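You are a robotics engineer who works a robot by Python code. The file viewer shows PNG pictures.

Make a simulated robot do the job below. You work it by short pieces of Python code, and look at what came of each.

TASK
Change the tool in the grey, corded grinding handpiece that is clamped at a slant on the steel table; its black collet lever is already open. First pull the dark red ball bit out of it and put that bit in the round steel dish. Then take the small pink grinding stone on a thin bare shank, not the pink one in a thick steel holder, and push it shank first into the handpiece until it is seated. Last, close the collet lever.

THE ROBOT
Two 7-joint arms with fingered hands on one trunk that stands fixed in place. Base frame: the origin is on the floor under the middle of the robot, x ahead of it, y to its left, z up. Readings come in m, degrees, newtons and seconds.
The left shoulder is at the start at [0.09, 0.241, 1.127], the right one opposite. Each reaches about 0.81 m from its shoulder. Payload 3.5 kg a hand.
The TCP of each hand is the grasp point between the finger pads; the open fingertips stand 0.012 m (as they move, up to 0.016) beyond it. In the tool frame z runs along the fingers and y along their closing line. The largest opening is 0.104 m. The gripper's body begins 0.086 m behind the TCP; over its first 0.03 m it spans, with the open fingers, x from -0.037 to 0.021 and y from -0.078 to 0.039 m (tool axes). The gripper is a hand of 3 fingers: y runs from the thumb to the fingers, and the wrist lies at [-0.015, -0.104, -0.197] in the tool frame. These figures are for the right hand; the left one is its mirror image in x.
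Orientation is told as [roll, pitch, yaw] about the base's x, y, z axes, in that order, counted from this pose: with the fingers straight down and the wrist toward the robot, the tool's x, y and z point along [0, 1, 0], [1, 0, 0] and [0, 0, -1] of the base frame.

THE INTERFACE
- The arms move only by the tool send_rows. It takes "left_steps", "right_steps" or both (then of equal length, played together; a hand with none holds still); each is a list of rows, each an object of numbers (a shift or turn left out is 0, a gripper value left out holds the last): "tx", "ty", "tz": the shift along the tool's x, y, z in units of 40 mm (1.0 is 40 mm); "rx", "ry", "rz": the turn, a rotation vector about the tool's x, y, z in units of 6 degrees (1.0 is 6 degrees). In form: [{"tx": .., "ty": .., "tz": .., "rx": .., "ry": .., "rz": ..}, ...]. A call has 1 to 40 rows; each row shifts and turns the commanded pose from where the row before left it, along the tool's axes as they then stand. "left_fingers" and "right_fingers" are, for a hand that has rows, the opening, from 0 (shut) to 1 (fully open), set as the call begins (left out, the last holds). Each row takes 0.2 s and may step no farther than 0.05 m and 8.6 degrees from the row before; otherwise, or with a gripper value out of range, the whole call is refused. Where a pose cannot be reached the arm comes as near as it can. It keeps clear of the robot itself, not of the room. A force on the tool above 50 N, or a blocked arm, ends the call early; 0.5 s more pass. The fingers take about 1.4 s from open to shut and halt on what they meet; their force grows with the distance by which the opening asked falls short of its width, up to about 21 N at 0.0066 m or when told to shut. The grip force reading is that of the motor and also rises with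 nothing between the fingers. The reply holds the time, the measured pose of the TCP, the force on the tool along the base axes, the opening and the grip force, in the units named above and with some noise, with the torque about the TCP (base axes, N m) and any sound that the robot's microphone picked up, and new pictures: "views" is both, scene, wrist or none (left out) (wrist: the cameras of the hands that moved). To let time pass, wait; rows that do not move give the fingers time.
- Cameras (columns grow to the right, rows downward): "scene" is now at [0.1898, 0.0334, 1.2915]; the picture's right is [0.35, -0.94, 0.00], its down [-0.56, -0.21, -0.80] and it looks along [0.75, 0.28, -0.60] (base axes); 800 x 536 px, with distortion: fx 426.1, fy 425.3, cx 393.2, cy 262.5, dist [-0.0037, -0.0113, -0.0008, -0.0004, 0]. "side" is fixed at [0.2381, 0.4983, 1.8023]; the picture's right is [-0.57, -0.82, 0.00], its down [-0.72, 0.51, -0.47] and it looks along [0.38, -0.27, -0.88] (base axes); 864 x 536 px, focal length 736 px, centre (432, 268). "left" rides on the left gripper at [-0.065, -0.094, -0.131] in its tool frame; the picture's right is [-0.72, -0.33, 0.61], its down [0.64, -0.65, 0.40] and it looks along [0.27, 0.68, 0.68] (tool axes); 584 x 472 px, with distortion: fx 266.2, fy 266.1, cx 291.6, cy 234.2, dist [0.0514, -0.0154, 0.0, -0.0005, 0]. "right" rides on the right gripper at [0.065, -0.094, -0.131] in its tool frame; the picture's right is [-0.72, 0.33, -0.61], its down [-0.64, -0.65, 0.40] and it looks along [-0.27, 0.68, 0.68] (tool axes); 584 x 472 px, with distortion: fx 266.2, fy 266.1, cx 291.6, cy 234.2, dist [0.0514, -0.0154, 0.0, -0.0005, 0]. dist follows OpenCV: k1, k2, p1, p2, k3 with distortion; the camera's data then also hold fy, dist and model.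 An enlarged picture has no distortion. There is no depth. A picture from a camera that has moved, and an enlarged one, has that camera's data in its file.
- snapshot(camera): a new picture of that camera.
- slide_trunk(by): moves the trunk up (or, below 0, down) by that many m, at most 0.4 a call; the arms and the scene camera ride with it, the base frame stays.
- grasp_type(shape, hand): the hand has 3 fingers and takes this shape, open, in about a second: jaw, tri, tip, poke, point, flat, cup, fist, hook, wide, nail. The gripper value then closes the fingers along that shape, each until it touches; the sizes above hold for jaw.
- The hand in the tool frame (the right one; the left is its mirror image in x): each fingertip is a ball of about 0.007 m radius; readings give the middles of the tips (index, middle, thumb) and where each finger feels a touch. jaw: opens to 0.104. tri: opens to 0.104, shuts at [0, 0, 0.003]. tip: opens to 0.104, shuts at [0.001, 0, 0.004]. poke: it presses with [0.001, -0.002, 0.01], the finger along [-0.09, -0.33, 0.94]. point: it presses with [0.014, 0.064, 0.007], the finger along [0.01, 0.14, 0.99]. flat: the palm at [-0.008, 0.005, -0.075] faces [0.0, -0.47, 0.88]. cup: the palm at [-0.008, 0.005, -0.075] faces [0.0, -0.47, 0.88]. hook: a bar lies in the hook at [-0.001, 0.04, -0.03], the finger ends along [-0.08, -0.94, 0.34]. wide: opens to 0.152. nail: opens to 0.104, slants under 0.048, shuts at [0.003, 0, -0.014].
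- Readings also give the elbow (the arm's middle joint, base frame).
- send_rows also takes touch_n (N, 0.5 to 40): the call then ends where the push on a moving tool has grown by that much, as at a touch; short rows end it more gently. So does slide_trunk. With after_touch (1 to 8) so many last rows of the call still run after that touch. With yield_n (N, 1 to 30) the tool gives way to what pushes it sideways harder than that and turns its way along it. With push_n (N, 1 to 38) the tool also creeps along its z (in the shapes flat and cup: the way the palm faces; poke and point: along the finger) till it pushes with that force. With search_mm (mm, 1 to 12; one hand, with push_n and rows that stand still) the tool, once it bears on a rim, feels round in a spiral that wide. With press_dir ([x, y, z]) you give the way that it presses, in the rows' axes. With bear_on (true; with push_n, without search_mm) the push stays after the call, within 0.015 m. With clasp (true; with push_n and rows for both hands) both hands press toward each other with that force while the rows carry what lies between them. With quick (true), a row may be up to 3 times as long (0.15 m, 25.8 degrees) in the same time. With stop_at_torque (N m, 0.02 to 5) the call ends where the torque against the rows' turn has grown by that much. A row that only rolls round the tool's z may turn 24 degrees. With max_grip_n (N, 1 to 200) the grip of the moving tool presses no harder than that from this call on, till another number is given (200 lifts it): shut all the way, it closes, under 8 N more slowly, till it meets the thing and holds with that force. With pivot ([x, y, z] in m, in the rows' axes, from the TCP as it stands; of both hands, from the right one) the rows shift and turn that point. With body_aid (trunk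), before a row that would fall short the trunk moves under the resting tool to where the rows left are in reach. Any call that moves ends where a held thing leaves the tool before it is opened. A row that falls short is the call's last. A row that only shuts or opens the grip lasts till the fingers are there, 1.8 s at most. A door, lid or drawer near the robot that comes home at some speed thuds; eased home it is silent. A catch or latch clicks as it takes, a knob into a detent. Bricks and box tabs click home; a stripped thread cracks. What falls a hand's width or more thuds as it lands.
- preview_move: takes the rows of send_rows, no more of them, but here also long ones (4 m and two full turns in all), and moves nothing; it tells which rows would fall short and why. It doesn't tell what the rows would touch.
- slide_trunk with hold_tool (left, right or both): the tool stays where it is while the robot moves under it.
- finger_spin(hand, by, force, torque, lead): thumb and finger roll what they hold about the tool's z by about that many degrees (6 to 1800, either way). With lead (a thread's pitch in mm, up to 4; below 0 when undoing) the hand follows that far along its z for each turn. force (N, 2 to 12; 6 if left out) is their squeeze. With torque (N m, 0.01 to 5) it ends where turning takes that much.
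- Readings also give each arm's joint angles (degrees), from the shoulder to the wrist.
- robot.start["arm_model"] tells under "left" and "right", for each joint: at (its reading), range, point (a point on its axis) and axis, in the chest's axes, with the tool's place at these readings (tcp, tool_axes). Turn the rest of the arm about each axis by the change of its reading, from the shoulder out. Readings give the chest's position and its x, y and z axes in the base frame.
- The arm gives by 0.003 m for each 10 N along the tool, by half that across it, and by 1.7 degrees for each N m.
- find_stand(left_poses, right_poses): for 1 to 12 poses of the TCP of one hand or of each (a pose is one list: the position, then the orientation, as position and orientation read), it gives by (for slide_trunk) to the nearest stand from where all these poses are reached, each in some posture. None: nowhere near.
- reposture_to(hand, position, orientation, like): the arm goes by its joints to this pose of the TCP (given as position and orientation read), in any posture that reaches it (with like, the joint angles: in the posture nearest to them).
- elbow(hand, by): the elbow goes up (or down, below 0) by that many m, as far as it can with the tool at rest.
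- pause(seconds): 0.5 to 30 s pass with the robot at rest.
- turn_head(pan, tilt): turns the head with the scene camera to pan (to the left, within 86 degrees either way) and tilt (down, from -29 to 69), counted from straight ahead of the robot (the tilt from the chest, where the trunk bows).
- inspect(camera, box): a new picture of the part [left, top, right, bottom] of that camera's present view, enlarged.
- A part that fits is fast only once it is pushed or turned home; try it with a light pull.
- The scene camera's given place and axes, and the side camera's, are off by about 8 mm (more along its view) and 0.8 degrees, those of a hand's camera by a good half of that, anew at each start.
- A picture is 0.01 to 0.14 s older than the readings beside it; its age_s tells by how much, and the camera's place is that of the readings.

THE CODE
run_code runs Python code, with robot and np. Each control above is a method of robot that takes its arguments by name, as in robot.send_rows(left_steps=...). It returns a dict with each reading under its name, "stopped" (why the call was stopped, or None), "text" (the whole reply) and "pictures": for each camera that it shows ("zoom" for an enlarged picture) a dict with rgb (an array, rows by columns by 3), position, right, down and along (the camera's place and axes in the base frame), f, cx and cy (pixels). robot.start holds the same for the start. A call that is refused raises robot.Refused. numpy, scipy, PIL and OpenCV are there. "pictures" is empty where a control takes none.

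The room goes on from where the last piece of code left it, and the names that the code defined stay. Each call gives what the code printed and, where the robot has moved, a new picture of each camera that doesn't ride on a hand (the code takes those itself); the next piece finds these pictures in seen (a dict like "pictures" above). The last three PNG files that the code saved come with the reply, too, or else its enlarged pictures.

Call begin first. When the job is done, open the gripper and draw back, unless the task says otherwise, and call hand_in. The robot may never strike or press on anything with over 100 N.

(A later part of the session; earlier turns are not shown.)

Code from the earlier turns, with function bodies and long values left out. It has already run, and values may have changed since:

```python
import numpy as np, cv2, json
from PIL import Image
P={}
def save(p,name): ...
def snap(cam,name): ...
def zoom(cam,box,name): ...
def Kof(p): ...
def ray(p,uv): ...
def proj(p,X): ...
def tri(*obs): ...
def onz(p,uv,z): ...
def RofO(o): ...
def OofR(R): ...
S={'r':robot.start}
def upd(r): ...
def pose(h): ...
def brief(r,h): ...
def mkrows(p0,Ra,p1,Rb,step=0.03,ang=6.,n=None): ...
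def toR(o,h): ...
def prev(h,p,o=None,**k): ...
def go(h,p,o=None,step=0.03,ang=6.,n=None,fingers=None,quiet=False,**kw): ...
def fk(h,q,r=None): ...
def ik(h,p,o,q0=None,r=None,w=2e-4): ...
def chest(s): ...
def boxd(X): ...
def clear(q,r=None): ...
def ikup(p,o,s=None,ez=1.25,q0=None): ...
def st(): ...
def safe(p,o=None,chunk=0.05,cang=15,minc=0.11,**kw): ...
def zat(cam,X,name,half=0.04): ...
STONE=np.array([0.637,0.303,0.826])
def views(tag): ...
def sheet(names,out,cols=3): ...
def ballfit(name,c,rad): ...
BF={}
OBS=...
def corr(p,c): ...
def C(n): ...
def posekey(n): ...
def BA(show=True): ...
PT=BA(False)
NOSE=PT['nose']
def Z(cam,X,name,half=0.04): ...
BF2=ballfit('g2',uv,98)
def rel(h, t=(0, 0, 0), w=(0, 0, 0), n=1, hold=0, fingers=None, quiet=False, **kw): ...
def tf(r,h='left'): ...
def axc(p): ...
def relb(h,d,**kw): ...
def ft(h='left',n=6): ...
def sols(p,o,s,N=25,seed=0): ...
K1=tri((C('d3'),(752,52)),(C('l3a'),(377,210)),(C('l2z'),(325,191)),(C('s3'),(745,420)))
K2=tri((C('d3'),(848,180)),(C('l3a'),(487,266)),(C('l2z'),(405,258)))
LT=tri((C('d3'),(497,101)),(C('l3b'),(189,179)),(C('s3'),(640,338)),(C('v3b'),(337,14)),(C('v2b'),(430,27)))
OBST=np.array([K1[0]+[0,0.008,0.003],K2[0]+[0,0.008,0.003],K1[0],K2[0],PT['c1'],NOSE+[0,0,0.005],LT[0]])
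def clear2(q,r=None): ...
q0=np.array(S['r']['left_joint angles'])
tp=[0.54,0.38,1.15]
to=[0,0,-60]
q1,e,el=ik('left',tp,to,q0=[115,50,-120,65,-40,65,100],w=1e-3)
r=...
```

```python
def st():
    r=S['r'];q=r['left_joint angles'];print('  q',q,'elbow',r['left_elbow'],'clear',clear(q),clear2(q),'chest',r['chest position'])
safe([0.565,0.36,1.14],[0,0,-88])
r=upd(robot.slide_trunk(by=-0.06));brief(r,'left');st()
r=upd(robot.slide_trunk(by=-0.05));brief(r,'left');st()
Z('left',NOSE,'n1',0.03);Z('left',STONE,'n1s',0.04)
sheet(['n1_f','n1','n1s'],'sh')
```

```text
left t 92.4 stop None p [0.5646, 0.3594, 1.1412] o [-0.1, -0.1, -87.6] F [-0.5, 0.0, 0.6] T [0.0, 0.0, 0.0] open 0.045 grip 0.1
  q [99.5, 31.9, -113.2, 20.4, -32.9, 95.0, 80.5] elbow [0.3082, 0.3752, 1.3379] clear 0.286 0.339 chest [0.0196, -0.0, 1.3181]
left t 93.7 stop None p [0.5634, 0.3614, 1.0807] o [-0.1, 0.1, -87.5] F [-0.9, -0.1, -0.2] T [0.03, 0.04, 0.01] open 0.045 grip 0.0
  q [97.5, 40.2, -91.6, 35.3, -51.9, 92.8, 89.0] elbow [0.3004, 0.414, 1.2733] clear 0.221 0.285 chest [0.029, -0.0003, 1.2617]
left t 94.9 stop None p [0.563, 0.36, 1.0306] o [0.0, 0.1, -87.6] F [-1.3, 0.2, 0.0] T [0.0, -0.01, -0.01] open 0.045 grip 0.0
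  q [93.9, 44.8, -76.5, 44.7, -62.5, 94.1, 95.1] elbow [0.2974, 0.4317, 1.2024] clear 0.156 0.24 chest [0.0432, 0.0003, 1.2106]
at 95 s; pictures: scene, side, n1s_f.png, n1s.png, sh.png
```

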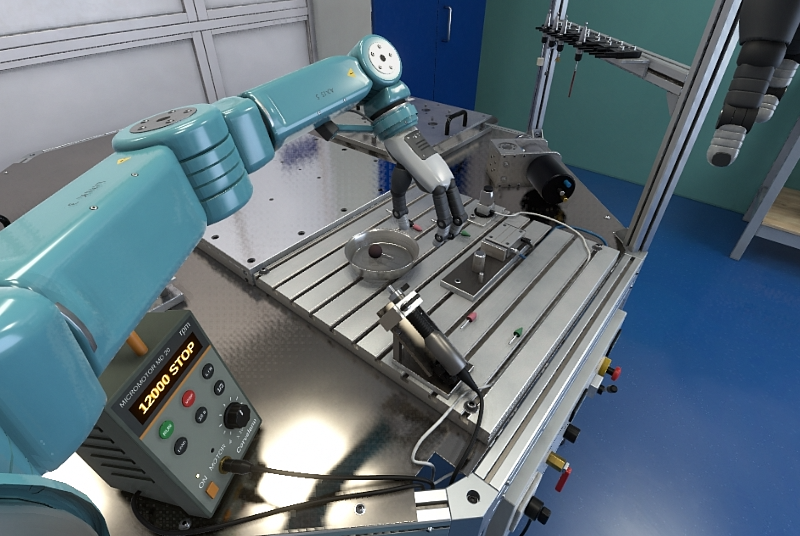

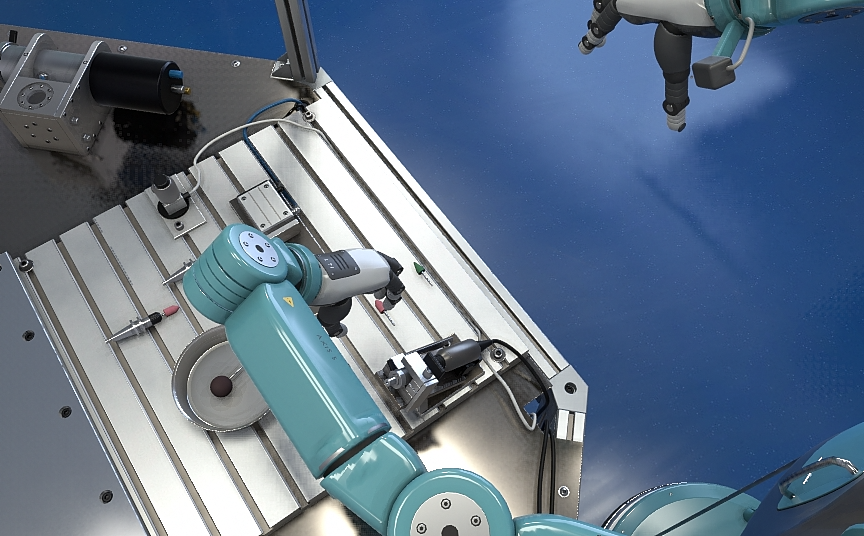

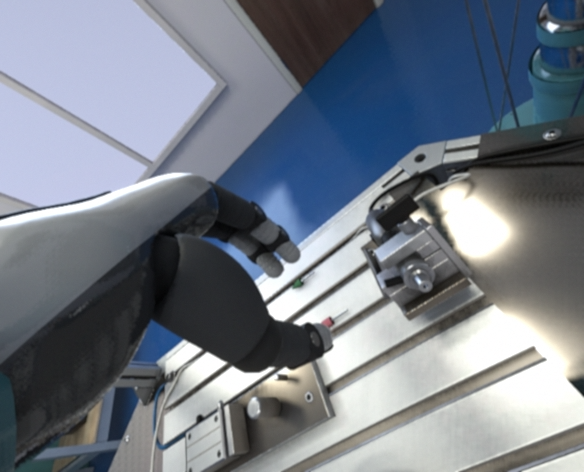

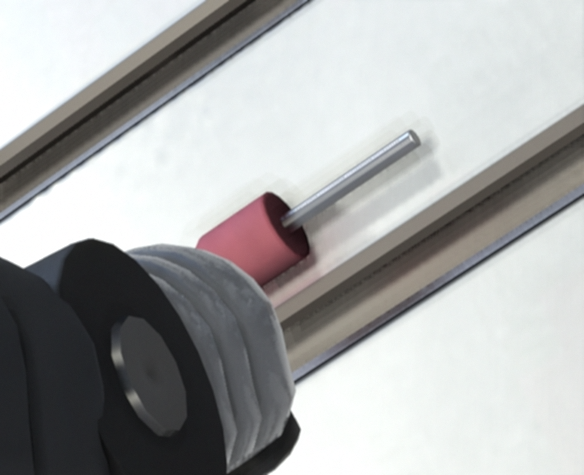

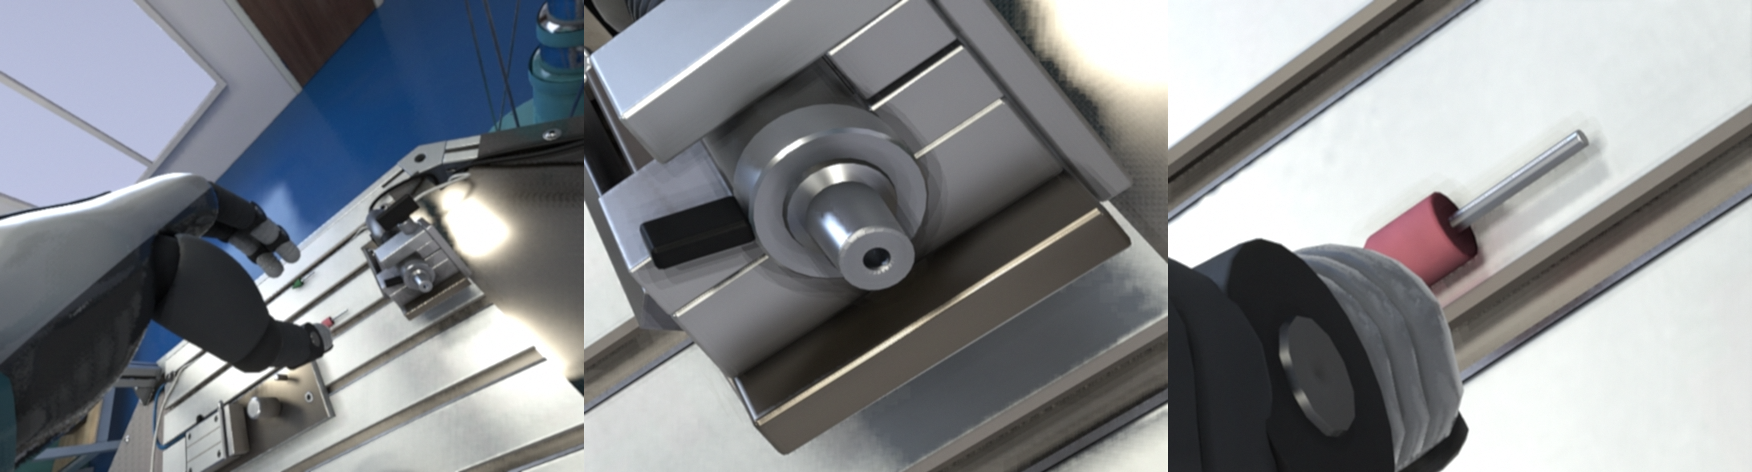

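```python
safe([0.585,0.305,1.01],[0,0,-90])
r=upd(robot.elbow(hand='left',by=0.03));st()
r=upd(robot.slide_trunk(by=-0.04,hold_tool='left'));brief(r,'left');st()
safe([0.605,0.303,0.98],[0,0,-90])
r=upd(robot.slide_trunk(by=-0.04,hold_tool='left'));brief(r,'left');st()
```

```text
left t 96.4 stop None p [0.5835, 0.3063, 1.0093] o [-0.1, 0.0, -89.9] F [-1.1, 0.6, -0.3] T [0.01, 0.01, -0.02] open 0.045 grip 0.0
  q [92.1, 38.0, -77.0, 43.1, -63.1, 90.6, 96.0] elbow [0.3186, 0.4027, 1.1923] clear 0.16 0.213 chest [0.0449, -0.0009, 1.2104]
  q [99.7, 38.6, -96.8, 43.5, -47.8, 85.5, 92.7] elbow [0.3178, 0.4062, 1.2125] clear 0.173 0.213 chest [0.0458, -0.0008, 1.2084]
left t 98.9 stop None p [0.583, 0.3064, 1.01] o [0.0, 0.0, -89.9] F [0.1, 0.3, -0.7] T [0.02, 0.04, 0.0] open 0.045 grip 0.0
  q [106.8, 41.8, -98.0, 49.8, -47.1, 86.7, 97.2] elbow [0.3191, 0.4193, 1.1997] clear 0.146 0.215 chest [0.0574, 0.0001, 1.172]
left t 99.6 stop None p [0.604, 0.3041, 0.9826] o [0.0, 0.2, -90.3] F [-0.4, 0.6, 0.1] T [0.01, 0.0, 0.02] open 0.045 grip 0.1
  q [102.7, 34.7, -97.6, 37.2, -46.9, 88.1, 90.8] elbow [0.3413, 0.3878, 1.1823] clear 0.148 0.203 chest [0.0575, -0.0, 1.1719]
left t 101.0 stop None p [0.6037, 0.3042, 0.9828] o [0.1, 0.3, -90.3] F [0.7, 0.3, -0.9] T [0.0, 0.04, 0.0] open 0.045 grip 0.0
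  q [109.9, 38.8, -98.0, 45.0, -46.8, 89.0, 96.1] elbow [0.3389, 0.4055, 1.1628] clear 0.119 0.202 chest [0.0708, -0.0001, 1.1317]
at 101 s; pictures: scene, side
```

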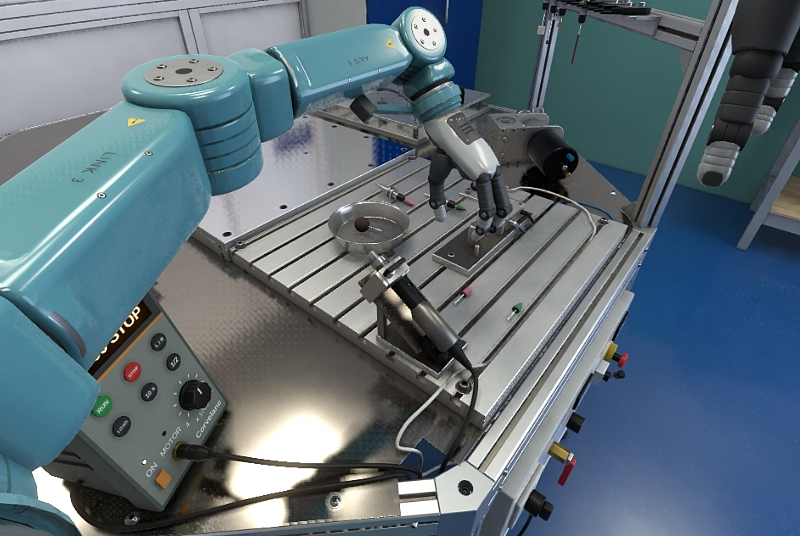

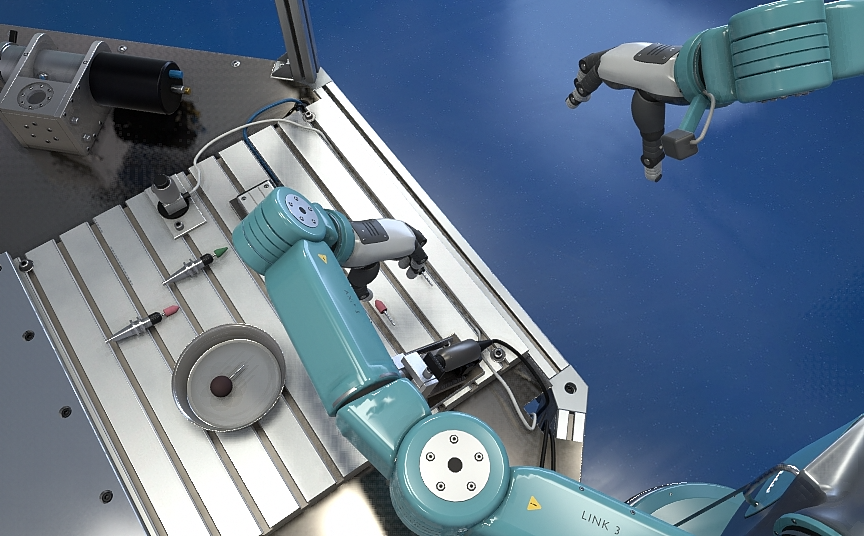

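```python
safe([0.622,0.302,0.955],[0,0,-90],minc=0.1)
r=upd(robot.slide_trunk(by=-0.03,hold_tool='left'));brief(r,'left');st()
safe([0.635,0.301,0.925],[0,0,-90],minc=0.1)
r=upd(robot.slide_trunk(by=-0.025,hold_tool='left'));brief(r,'left');st()
safe([0.641,0.300,0.90],[0,0,-90],minc=0.095)
Z('left',STONE+[0,0,0.01],'k1',0.04);Z('scene',STONE+[0,0,0.01],'k1s',0.04);Z('side',STONE+[0,0,0.01],'k1d',0.04)
for n in ['k1','k1s','k1d']:save(P[n],n)
```

```text
left t 101.9 stop None p [0.6211, 0.3034, 0.9546] o [0.1, 0.1, -89.8] F [-0.5, -0.6, -0.2] T [0.01, 0.02, 0.0] open 0.045 grip 0.1
  q [105.8, 32.5, -97.6, 32.8, -46.5, 90.2, 90.5] elbow [0.3606, 0.3769, 1.1461] clear 0.123 0.187 chest [0.0705, -0.0001, 1.1317]
left t 103.1 stop None p [0.622, 0.3022, 0.9541] o [0.2, 0.1, -89.8] F [-0.2, 0.2, -0.4] T [0.02, -0.03, 0.02] open 0.045 grip 0.0
  q [111.6, 36.6, -96.9, 40.9, -47.4, 90.5, 95.7] elbow [0.3608, 0.3958, 1.13] clear 0.104 0.184 chest [0.0819, -0.0004, 1.0992]
left t 104.4 stop None p [0.6341, 0.3007, 0.9244] o [-0.4, -0.3, -89.8] F [-0.4, 0.5, -0.2] T [0.01, 0.01, -0.04] open 0.045 grip 0.0
  q [107.5, 31.5, -96.5, 30.7, -47.2, 91.5, 90.2] elbow [0.371, 0.3749, 1.1129] clear 0.108 0.156 chest [0.0821, -0.0004, 1.0991]
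left t 105.5 stop None p [0.635, 0.3018, 0.9247] o [-0.3, -0.3, -89.8] F [0.4, -0.3, 0.4] T [-0.03, -0.02, 0.01] open 0.045 grip 0.1
  q [112.0, 35.2, -96.3, 38.0, -47.4, 91.2, 94.5] elbow [0.3765, 0.3916, 1.0996] clear 0.099 0.154 chest [0.0919, -0.0005, 1.0766]
left t 106.3 stop None p [0.6426, 0.3001, 0.8987] o [0.0, -0.1, -90.3] F [0.2, -0.1, 0.1] T [-0.01, 0.01, 0.02] open 0.045 grip 0.1
  q [109.0, 33.0, -96.2, 34.3, -47.8, 90.1, 91.1] elbow [0.3785, 0.3826, 1.0879] clear 0.101 0.134 chest [0.0921, -0.0005, 1.0765]
at 106 s; pictures: scene, side, k1.png, k1s.png, k1d.png
```

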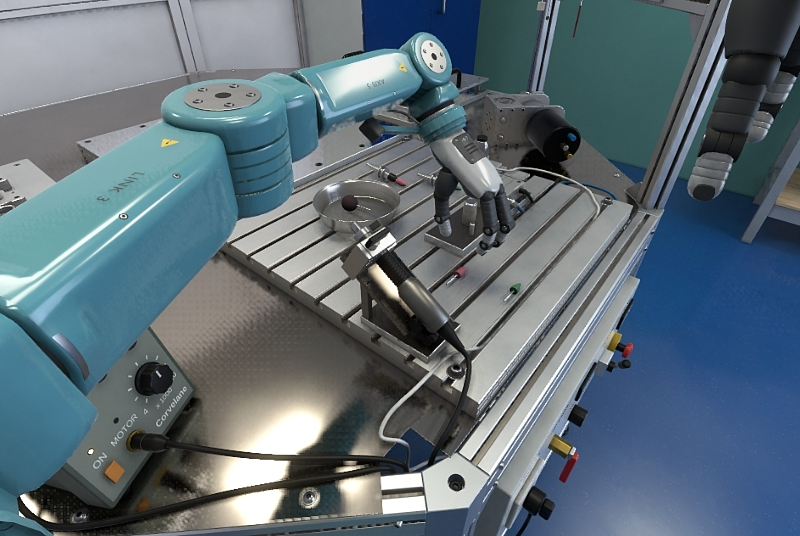

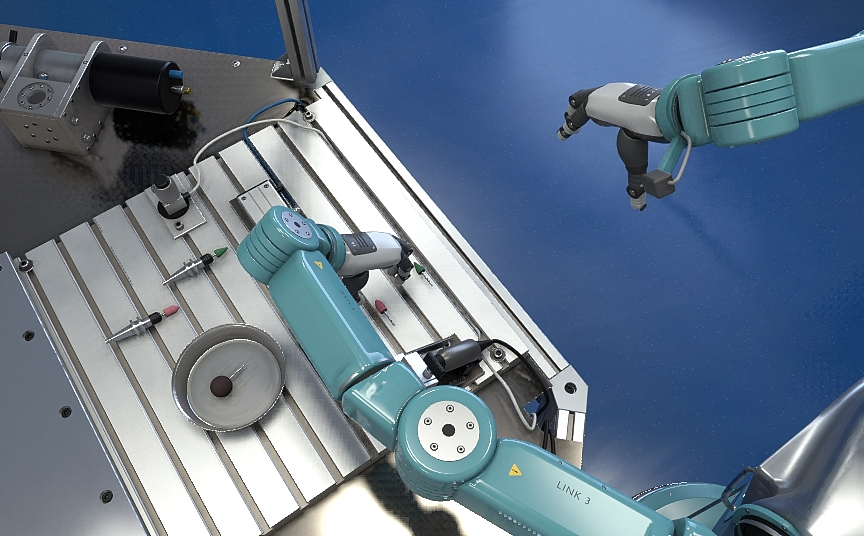

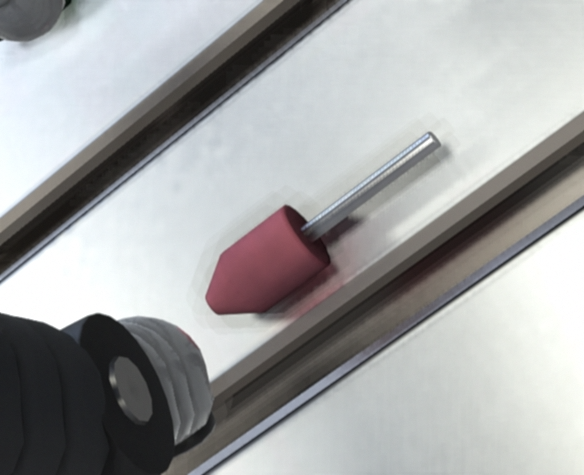

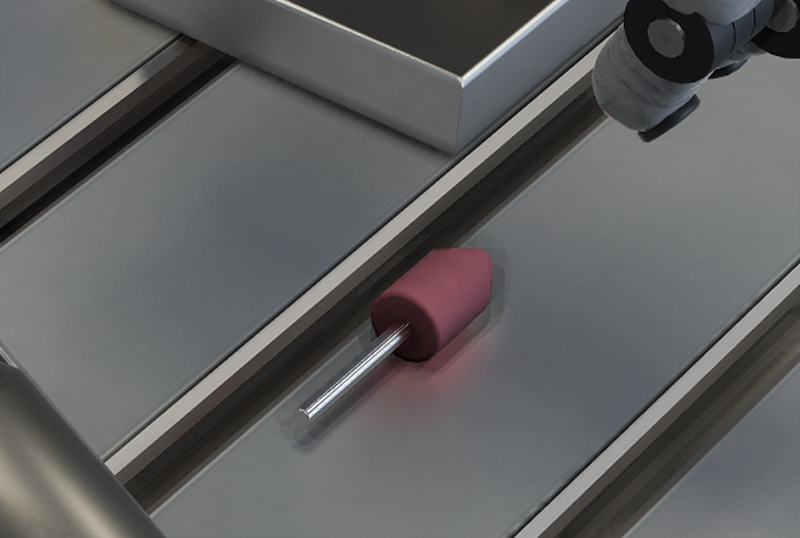

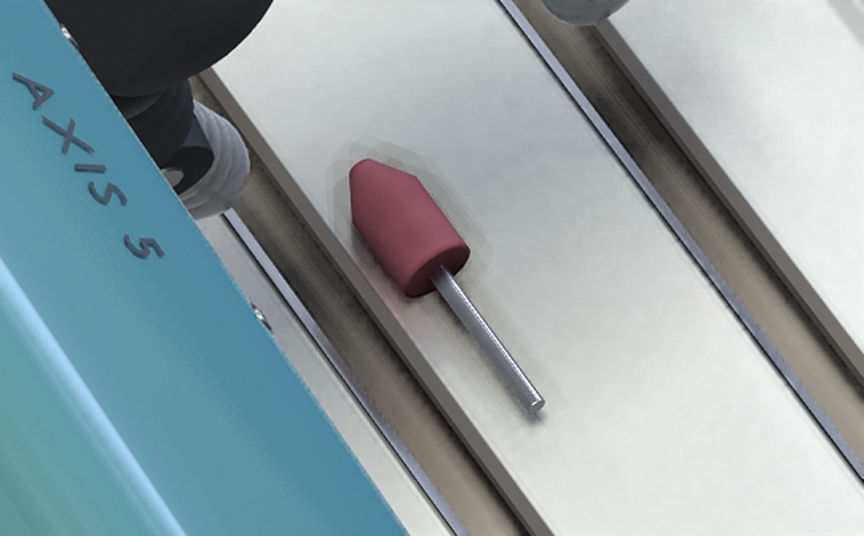

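```python
OBS['send']+=[('k1',(433,139)),('k1s',(304,417)),('k1d',(537,406)),('n1s',(413,138))]
OBS['sbase']+=[('k1',(308,235)),('k1s',(407,329)),('k1d',(439,273)),('n1s',(287,221))]
OBS['nose']+=[('n1',(293,259))]
OBS['c1']+=[('n1',(38,116))]
OBS['ball']+=[('g2',tuple(BF2[0]))];BF['g2']=BF2
PT=BA(False)
print('tip',tri((C('k1'),(211,306)),(C('k1d'),(358,163)),(C('v0s'),(170,229)),(C('l3c'),(159,145))))
print('shoulder',tri((C('k1'),(241,283)),(C('k1d'),(385,199))))
print('slot edge',onz(C('k1'),(400,243),PT['sbase'][2]-0.0062),onz(C('k1d'),(420,355),PT['sbase'][2]-0.0062))
q=C('k1');print('dia',np.hypot(288-329,205-266)/q['f']*((PT['sbase']-q['position'])@q['along']))
```

```text
left [ 0.4667 -2.5669  0.434 ] [-0.0492 -0.2509  0.3143]
scene [ 5.8276 -2.4487  1.5108] [ 0.2187 -0.4442 -0.196 ]
side [1.3119 0.4917 1.685 ] [-0.0123  0.1149 -0.1824]
right [ 0. -0.  0.] [-0. -0. -0.]
left[0.26 0.34 1.27] [ 0.24  0.13 -0.03] [-0.02  0.04  0.  ]
left[0.39 0.33 1.15] [-0.43  0.34 -0.07] [-0.05 -0.07 -0.01]
left[0.4  0.36 1.25] [-0.35  0.07  0.15] [-0.03  0.02  0.06]
left[0.41 0.27 1.05] [ 0.12 -0.07  0.14] [ 0.01  0.01 -0.  ]
left[0.41 0.27 1.12] [ 0.06 -0.24  0.24] [0.11 0.06 0.05]
left[0.42 0.4  1.17] [ 1.05 -0.47 -0.33] [-0.05 -0.04 -0.04]
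left[0.46 0.49 1.16] [-0.88  1.58  0.65] [ 0.01 -0.02  0.03]
left[0.49 0.45 1.16] [ 0.   -0.86 -0.49] [-0.05 -0.03 -0.02]
left[0.54 0.34 1.21] [ 0.2  -0.32 -0.18] [ 0.02 -0.02 -0.06]
left[0.58 0.39 1.03] [ 0.02 -0.29 -0.05] [0.04 0.   0.02]
scene[0.15 0.06 1.35] [ 0.09 -0.17  0.06] [ 0.03 -0.01  0.01]
scene[0.2  0.06 1.23] [-0.01  0.13 -0.04] [-0.02 -0.01 -0.02]
ball [0.5034 0.3961 0.9725] [0.5416 0.5196 1.1089]
send [0.6074 0.2999 0.8355] [0.6706 0.6908 1.5026]
sbase [0.6341 0.3    0.8355] [0.7509 0.7315 1.5483]
nose [0.5034 0.3736 0.958 ] [0.5253 0.5063 1.113 ]
c1 [0.5187 0.3383 0.9605] [0.5003 0.5175 1.1779]
rb [0.0145 0.0006] sd left [1.0006 0.6449 1.0699 2.3836 2.0834 2.108 ] cost 27.82691761952416
tip (array([0.6538, 0.3013, 0.8393]), [0.0009, 0.0008, 0.0016, 0.0007])
shoulder (array([0.6492, 0.2998, 0.8348]), [0.0, 0.0])
slot edge [0.6232 0.3081 0.8293] [0.6268 0.3085 0.8293]
dia 0.012379597234138336
at 106 s; pictures: none, as the robot has not moved
```

```python
r=upd(robot.elbow(hand='left',by=0.012));st()
rel('left',hold=3,fingers=0.28,quiet=True)
go('left',[0.6428,0.3000,0.875],[0,0,-90],step=0.008,touch_n=4);st()
go('left',[0.6428,0.3000,0.853],[0,0,-90],step=0.004,touch_n=4);st()
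r=upd(robot.pause(seconds=0.5));brief(r,'left');print(r['left_fingertips'])
Z('left',STONE+[0.005,0,0.015],'k2',0.03);Z('scene',STONE+[0.005,0,0.015],'k2s',0.04);Z('side',STONE+[0.005,0,0.015],'k2d',0.04)
for n in ['k2','k2s','k2d']:save(P[n],n)
```

```text
q [112.2, 33.2, -104.4, 35.5, -41.0, 88.5, 90.1] elbow [0.3811, 0.384, 1.0935] clear 0.101 0.14 chest [0.0924, 0.0001, 1.073]
left t 110.6 stop None p [0.6422, 0.2993, 0.8749] o [0.0, 0.0, -89.8] F [-0.8, 0.7, 0.3] T [0.0, 0.04, -0.01] open 0.028 grip 0.2
  q [110.7, 33.4, -107.7, 36.3, -38.3, 85.3, 88.6] elbow [0.3762, 0.3847, 1.0902] clear 0.1 0.127 chest [0.0928, 0.0003, 1.0745]
left t 112.2 stop None p [0.6412, 0.3, 0.8538] o [0.1, -0.1, -90.3] F [0.6, 0.1, 0.0] T [-0.01, -0.02, -0.02] open 0.028 grip 0.0
  q [108.3, 33.1, -107.4, 35.6, -38.4, 84.2, 86.6] elbow [0.3777, 0.3802, 1.077] clear 0.1 0.112 chest [0.0926, 0.0003, 1.0745]
left t 112.7 stop None p [0.6412, 0.3, 0.8539] o [0.1, -0.1, -90.3] F [-0.4, 1.1, -0.3] T [0.01, -0.02, -0.02] open 0.028 grip 0.1
[[-0.0058, 0.0205, 0.004], [0.0109, 0.0212, 0.0045], [-0.0002, -0.0227, 0.0029]]
at 113 s; pictures: scene, side, k2.png, k2s.png, k2d.png
```

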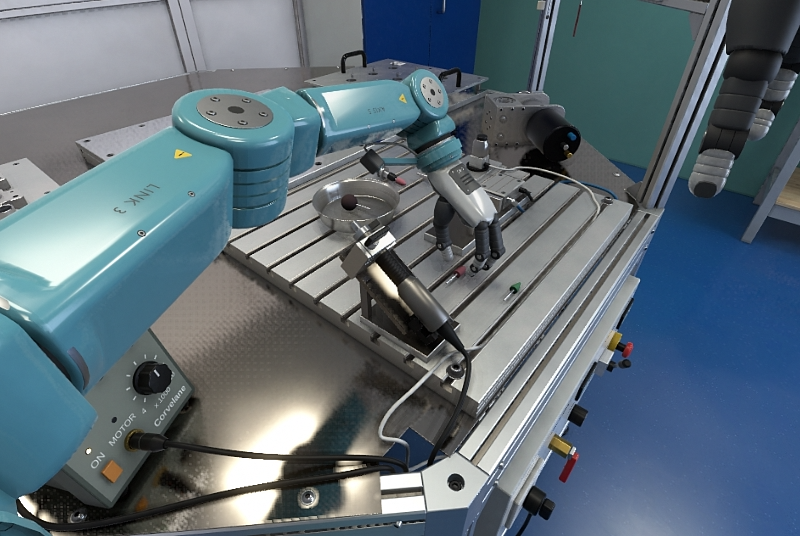

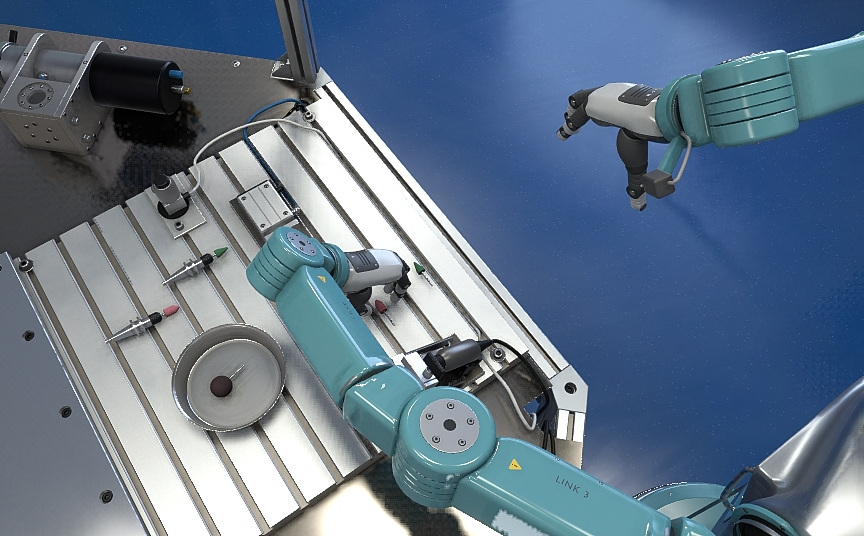

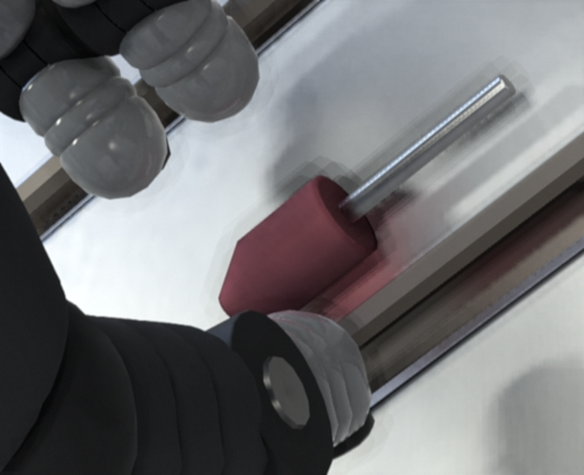

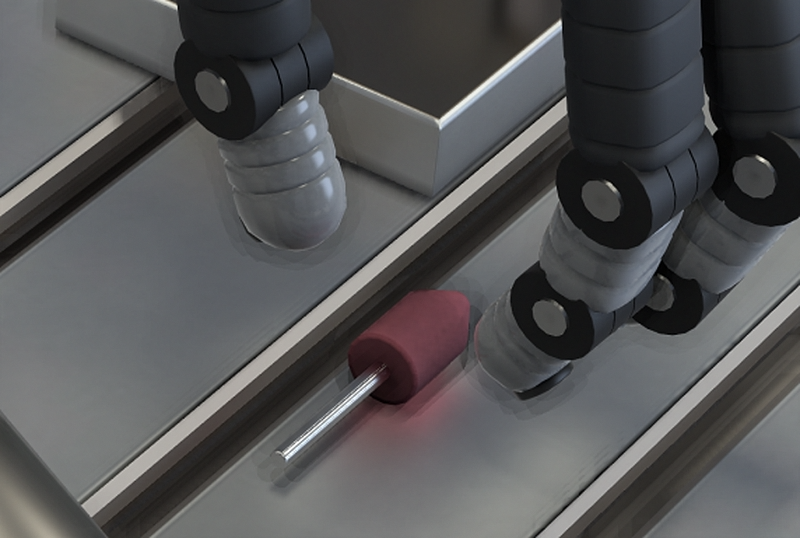

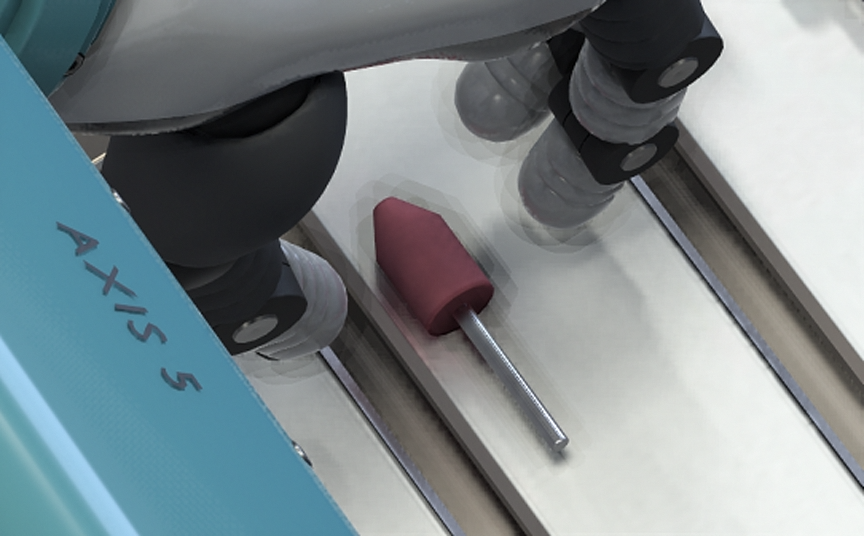

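```python
def tipsW(r=None):
    r=r or S['r'];p,R=pose('left');return np.array(r['left_fingertips'])@R.T+p
def overlay(n,sph=(),pts=(),lines=(),scale=1):
    q=C(n);im=cv2.resize(P[n]['rgb'],None,fx=scale,fy=scale,interpolation=cv2.INTER_CUBIC) if scale!=1 else P[n]['rgb'].copy()
    im=np.ascontiguousarray(im)
    def px(X): return np.round(((np.atleast_2d(proj(q,X))+0.5)*scale-0.5)*8).astype(np.int32)
    for c,rad in sph:
        d=c-q['position'];d/=np.linalg.norm(d);e1=np.cross(d,[0,0,1.]);e1/=np.linalg.norm(e1);e2=np.cross(d,e1)
        th=np.linspace(0,2*np.pi,40)[:,None]
        cv2.polylines(im,[px(c+rad*(np.cos(th)*e1+np.sin(th)*e2))],True,(0,255,0),1,cv2.LINE_AA,3)
    for X in pts: cv2.circle(im,tuple(int(v) for v in px(X)[0]),20,(255,255,0),1,cv2.LINE_AA,3)
    for L in lines: cv2.polylines(im,[px(np.array(L))],False,(0,255,255),1,cv2.LINE_AA,3)
    Image.fromarray(im).save(n+'_o.png');return im
T=tipsW();print(T)
for n in ['k2','k2s','k2d']: overlay(n,[(t,0.007) for t in T],[PT['send'],PT['sbase']])
print(tri((C('k2'),(506,85)),(C('k2s'),(280,459)),(C('k2d'),(561,443))),tri((C('k2'),(348,210)),(C('k2s'),(385,371)),(C('k2d'),(463,311))))
```

```text
[[0.6353 0.2795 0.8499]
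 [0.652  0.2787 0.8495]
 [0.6411 0.3227 0.851 ]]
(array([0.6076, 0.2998, 0.8366]), [0.0008, 0.0004, 0.0003]) (array([0.634 , 0.2997, 0.8365]), [0.0008, 0.0003, 0.0006])
at 113 s; pictures: k2_o.png, k2s_o.png, k2d_o.png
```

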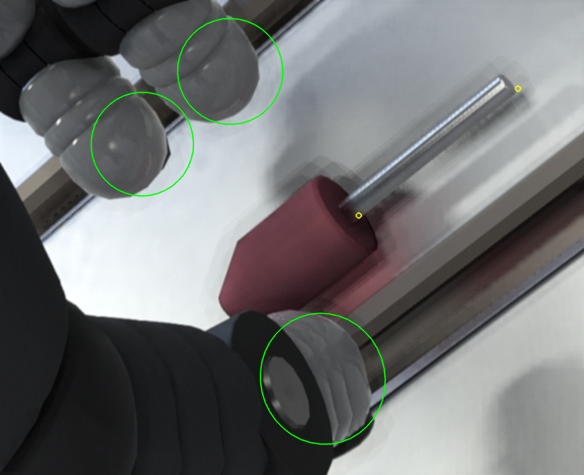

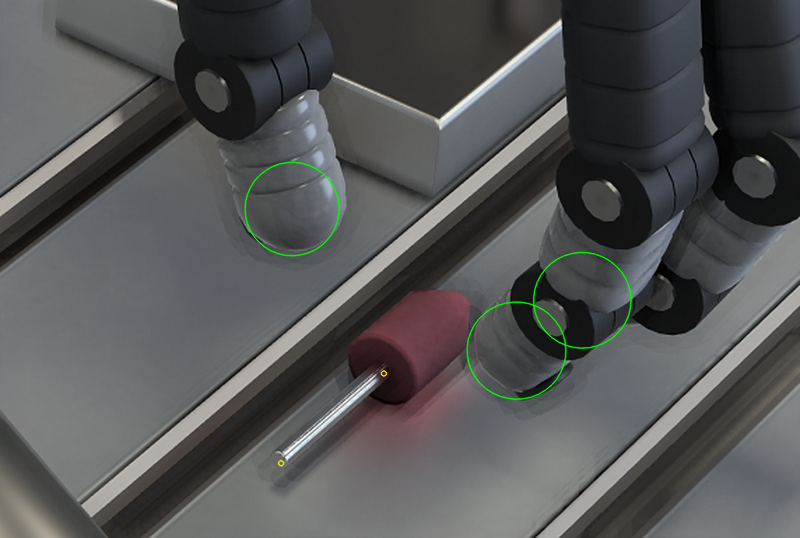

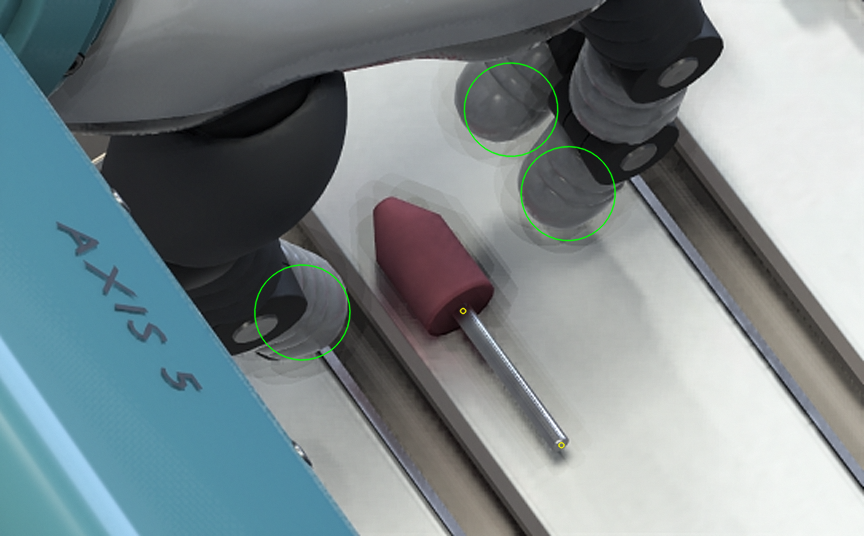

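```python
r=relb('left',(0.8,-0.8,-6),n=3,hold=3,touch_n=3);print(r['left_mean force'])
for i in range(8):
    p=pose('left')[0]
    r=relb('left',(0.5*(642.3-p[0]*1000),0.5*(299.4-p[1]*1000),-1.5),hold=4,quiet=True)
    print(r['left_position'],r['left_mean force'],r.get('left_touch'))
    if r['left_mean force'][2]>1.0:break
st();print(tipsW())
Z('left',STONE+[0.005,0,0.012],'k3',0.03);Z('scene',STONE+[0.005,0,0.012],'k3s',0.04);Z('side',STONE+[0.005,0,0.012],'k3d',0.04)
for n in ['k3','k3s','k3d']:save(P[n],n)
```

```text
left t 114.1 stop None p [0.6432, 0.2995, 0.8475] o [0.1, -0.1, -90.3] F [-1.3, 0.0, 0.1] T [0.0, 0.03, -0.04] open 0.028 grip 0.0
[-0.01, 0.04, 0.21]
[0.6434, 0.2987, 0.8464] [-0.15, -0.22, 0.26] None
[0.6434, 0.299, 0.844] [-0.02, 0.12, 0.16] None
[0.6411, 0.3001, 0.8442] [-0.07, 0.18, -0.11] None
[0.643, 0.301, 0.8431] [0.1, -0.01, 1.46] [[-0.0102, 0.0224, 0.0119], None, None]
  q [106.7, 32.5, -107.2, 34.2, -38.3, 83.7, 85.4] elbow [0.3805, 0.3805, 1.07] clear 0.101 0.102 chest [0.0924, 0.0002, 1.0746]
[[0.6371 0.2805 0.8392]
 [0.6538 0.2797 0.8387]
 [0.6429 0.3237 0.8401]]
at 119 s; pictures: scene, side, k3.png, k3s.png, k3d.png
```

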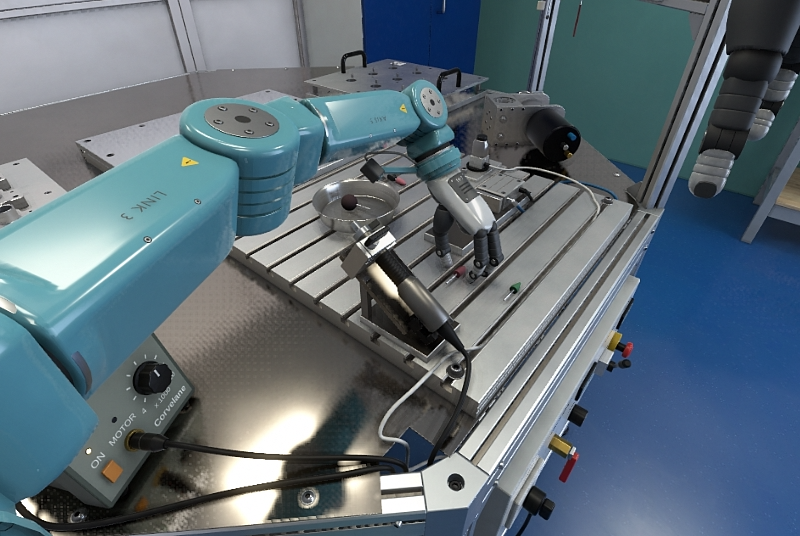

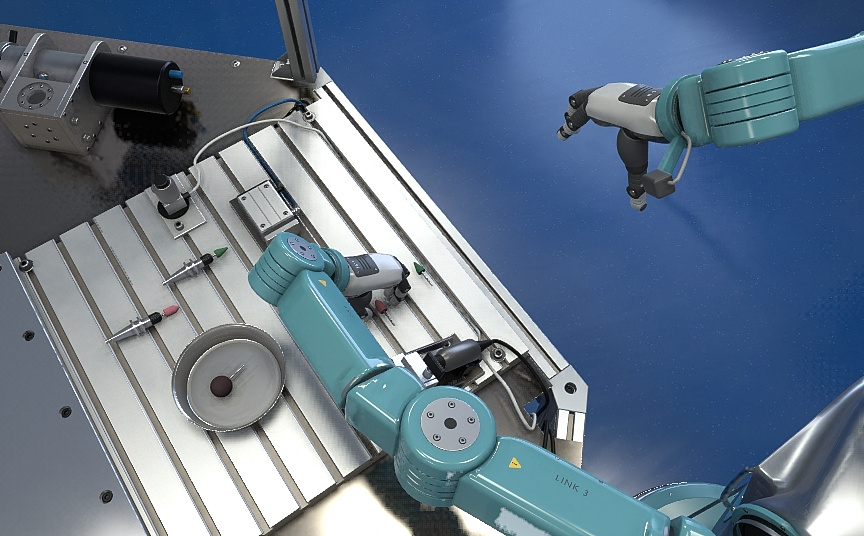

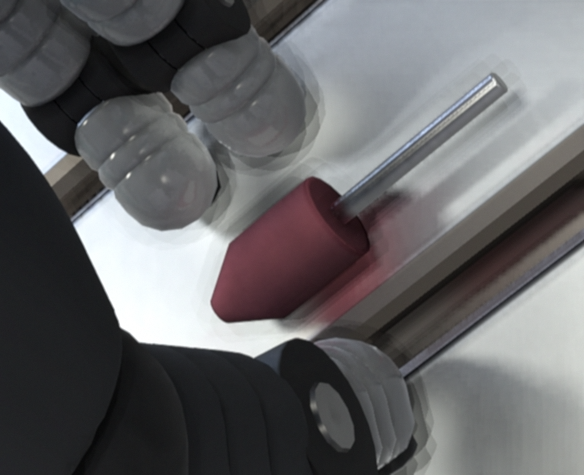

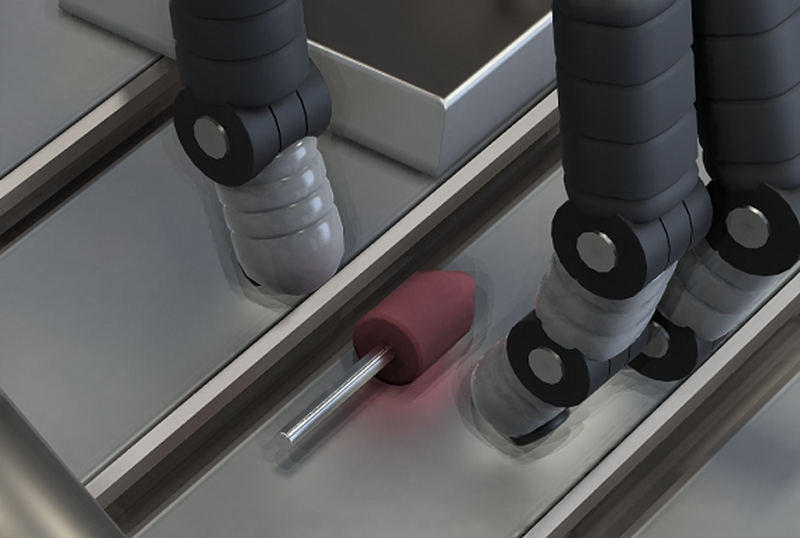

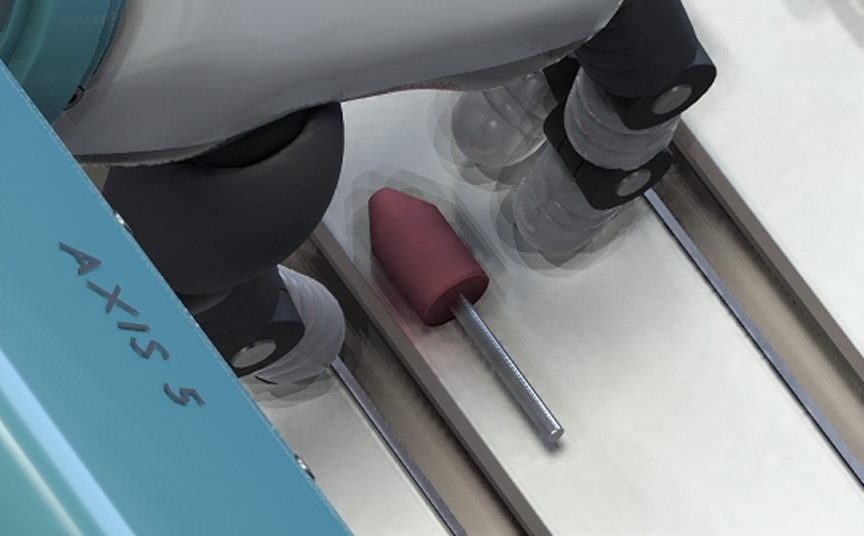

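```python
r=relb('left',(0,-2.0,0.6),hold=4,fingers=0.19);print(r['left_mean force'],r.get('left_touch'));print(tipsW())
Z('left',STONE+[0.005,0,0.012],'k4',0.03);Z('scene',STONE+[0.005,0,0.012],'k4s',0.04);Z('side',STONE+[0.005,0,0.012],'k4d',0.04)
for n in ['k4','k4s','k4d']:save(P[n],n)
```

```text
left t 120.1 stop stopped in row 5 (left hand): the held thing left the tool; the commanded pose is now the measured one p [0.6437, 0.2992, 0.8427] o [0.1, -0.1, -90.3] F [0.1, 1.0, -0.3] T [-0.01, 0.01, 0.03] open 0.0179 grip 0.0
[0.25, 0.24, 0.54] [[-0.0086, 0.0176, 0.0129], None, None]
[[0.6379 0.2829 0.8391]
 [0.654  0.2823 0.8378]
 [0.6441 0.3168 0.8392]]
at 120 s; pictures: scene, side, k4.png, k4s.png, k4d.png
```

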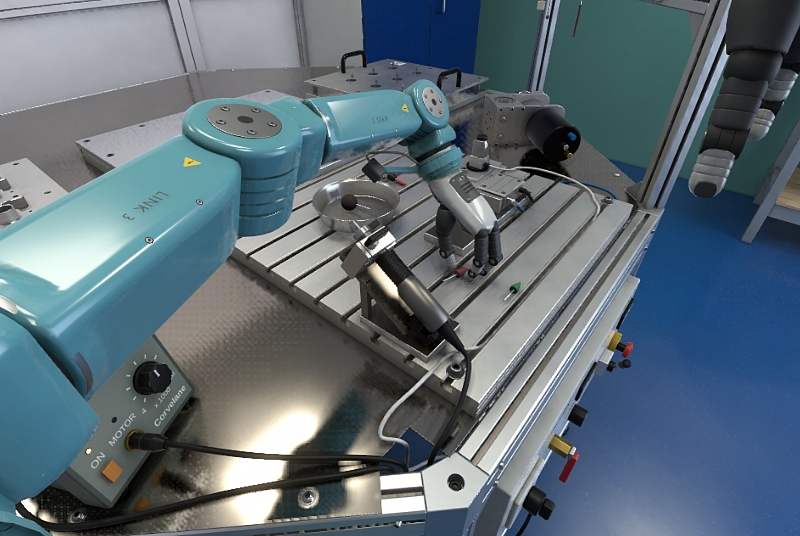

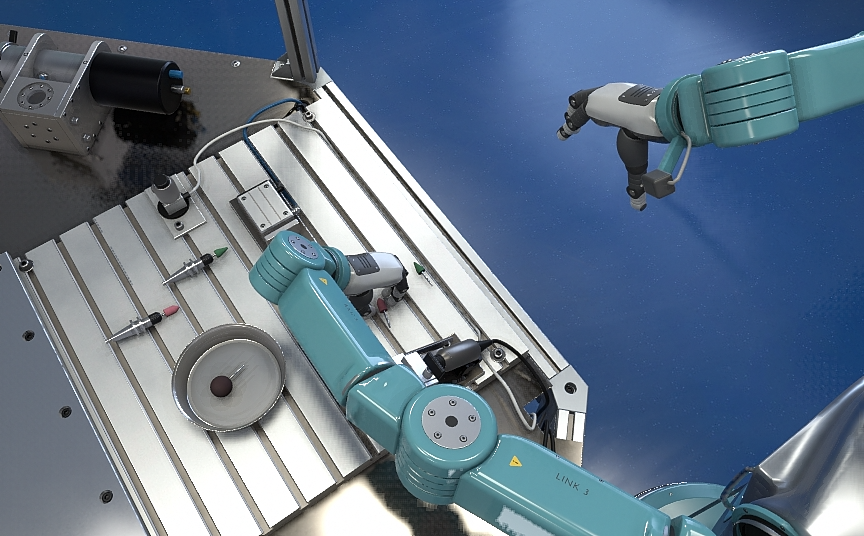

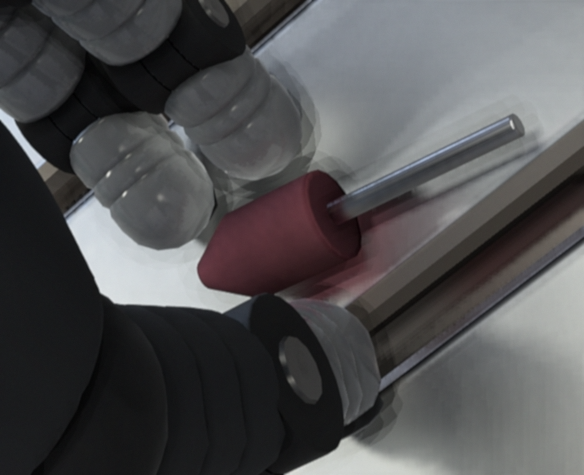

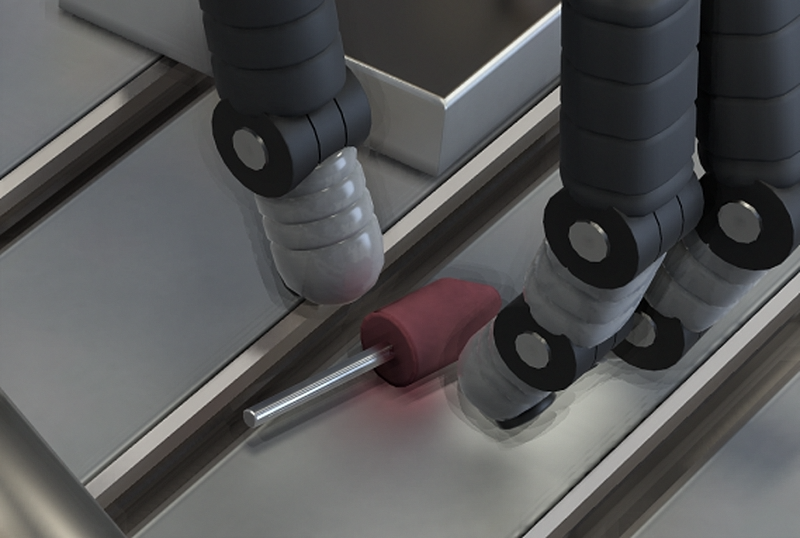

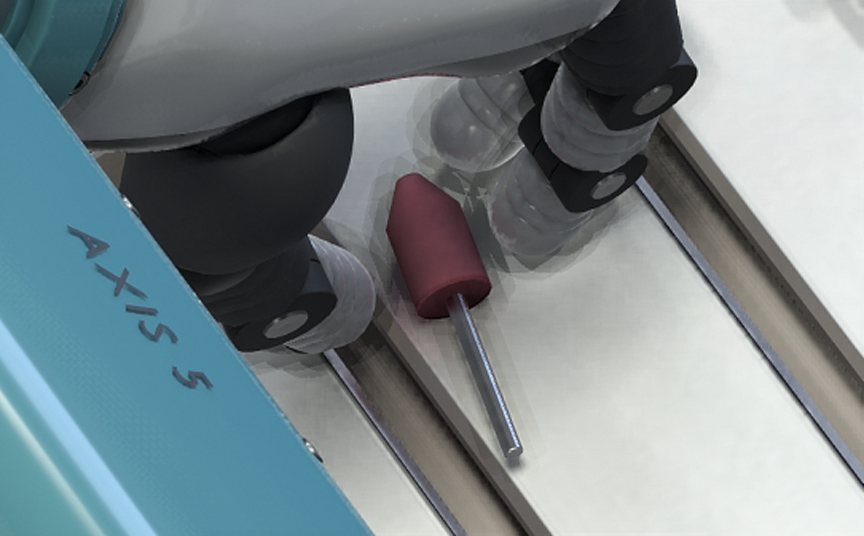

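```python
e=tri((C('k4'),(516,125)),(C('k4s'),(250,417)),(C('k4d'),(515,455)));b=tri((C('k4'),(334,212)),(C('k4s'),(389,353)),(C('k4d'),(455,299)))
print(e,b);d=b[0]-e[0];print(np.degrees(np.arctan2(d[1],d[0])))
p,R=pose('left');print(R.T@(e[0]-p),R.T@(b[0]-p),S['r']['left_fingertips'])
r=upd(robot.pause(seconds=0.5));print(r['text'])
```

```text
(array([0.6088, 0.3067, 0.8361]), [0.001, 0.0003, 0.0007]) (array([0.6349, 0.2999, 0.8357]), [0.0009, 0.0005, 0.0004])
-14.5085778091483
[-0.035  -0.0073  0.0065] [-0.0088 -0.0007  0.007 ] [[-0.0057, 0.0163, 0.0036], [0.0104, 0.0168, 0.0049], [0.0003, -0.0176, 0.0035]]
t: 120.6
left_position: [0.6438, 0.2992, 0.8426]
left_orientation: [0.1, -0.1, -90.3]
left_wrist_force: [0.0, 0.5, 0.6]
left_mean force: [-0.14, -0.19, 0.06]
left_ft_torque: [0.02, 0.0, 0.01]
left_opening: 0.0189
left_grip_force: 0.1
left_shape: jaw
left_fingertips: [[-0.0064, 0.017, 0.0039], [0.0104, 0.0168, 0.0049], [0.0003, -0.0176, 0.0035]]
left_joint angles: [106.6, 32.1, -107.1, 33.7, -38.4, 83.8, 85.4]
left_elbow: [0.3845, 0.3768, 1.0703]
right_position: [0.5237, 0.0633, 1.1271]
right_orientation: [-0.1, 0.0, 0.0]
right_wrist_force: [0.5, 0.5, -0.2]
right_mean force: [0.35, 0.09, -0.47]
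right_ft_torque: [-0.05, 0.0, -0.03]
right_opening: 0.1035
right_grip_force: 0.0
right_shape: jaw
right_fingertips: [[0.0067, 0.0577, 0.0027], [-0.0117, 0.0586, 0.0033], [-0.0001, -0.0593, 0.0008]]
right_joint angles: [138.1, 0.0, -81.3, 76.2, -95.7, 97.5, -104.5]
right_elbow: [0.3584, -0.2106, 1.2402]
trunk travel left (down, up): [-0.169, 0.585]
chest position: [0.0926, 0.0003, 1.0745]
chest axes: [[0.9667, 0.0, -0.256], [0.0, 1.0, 0.0], [0.256, 0.0, 0.9667]]
head pan, tilt: [39.9, 38.0]
at 121 s; pictures: scene, side
```

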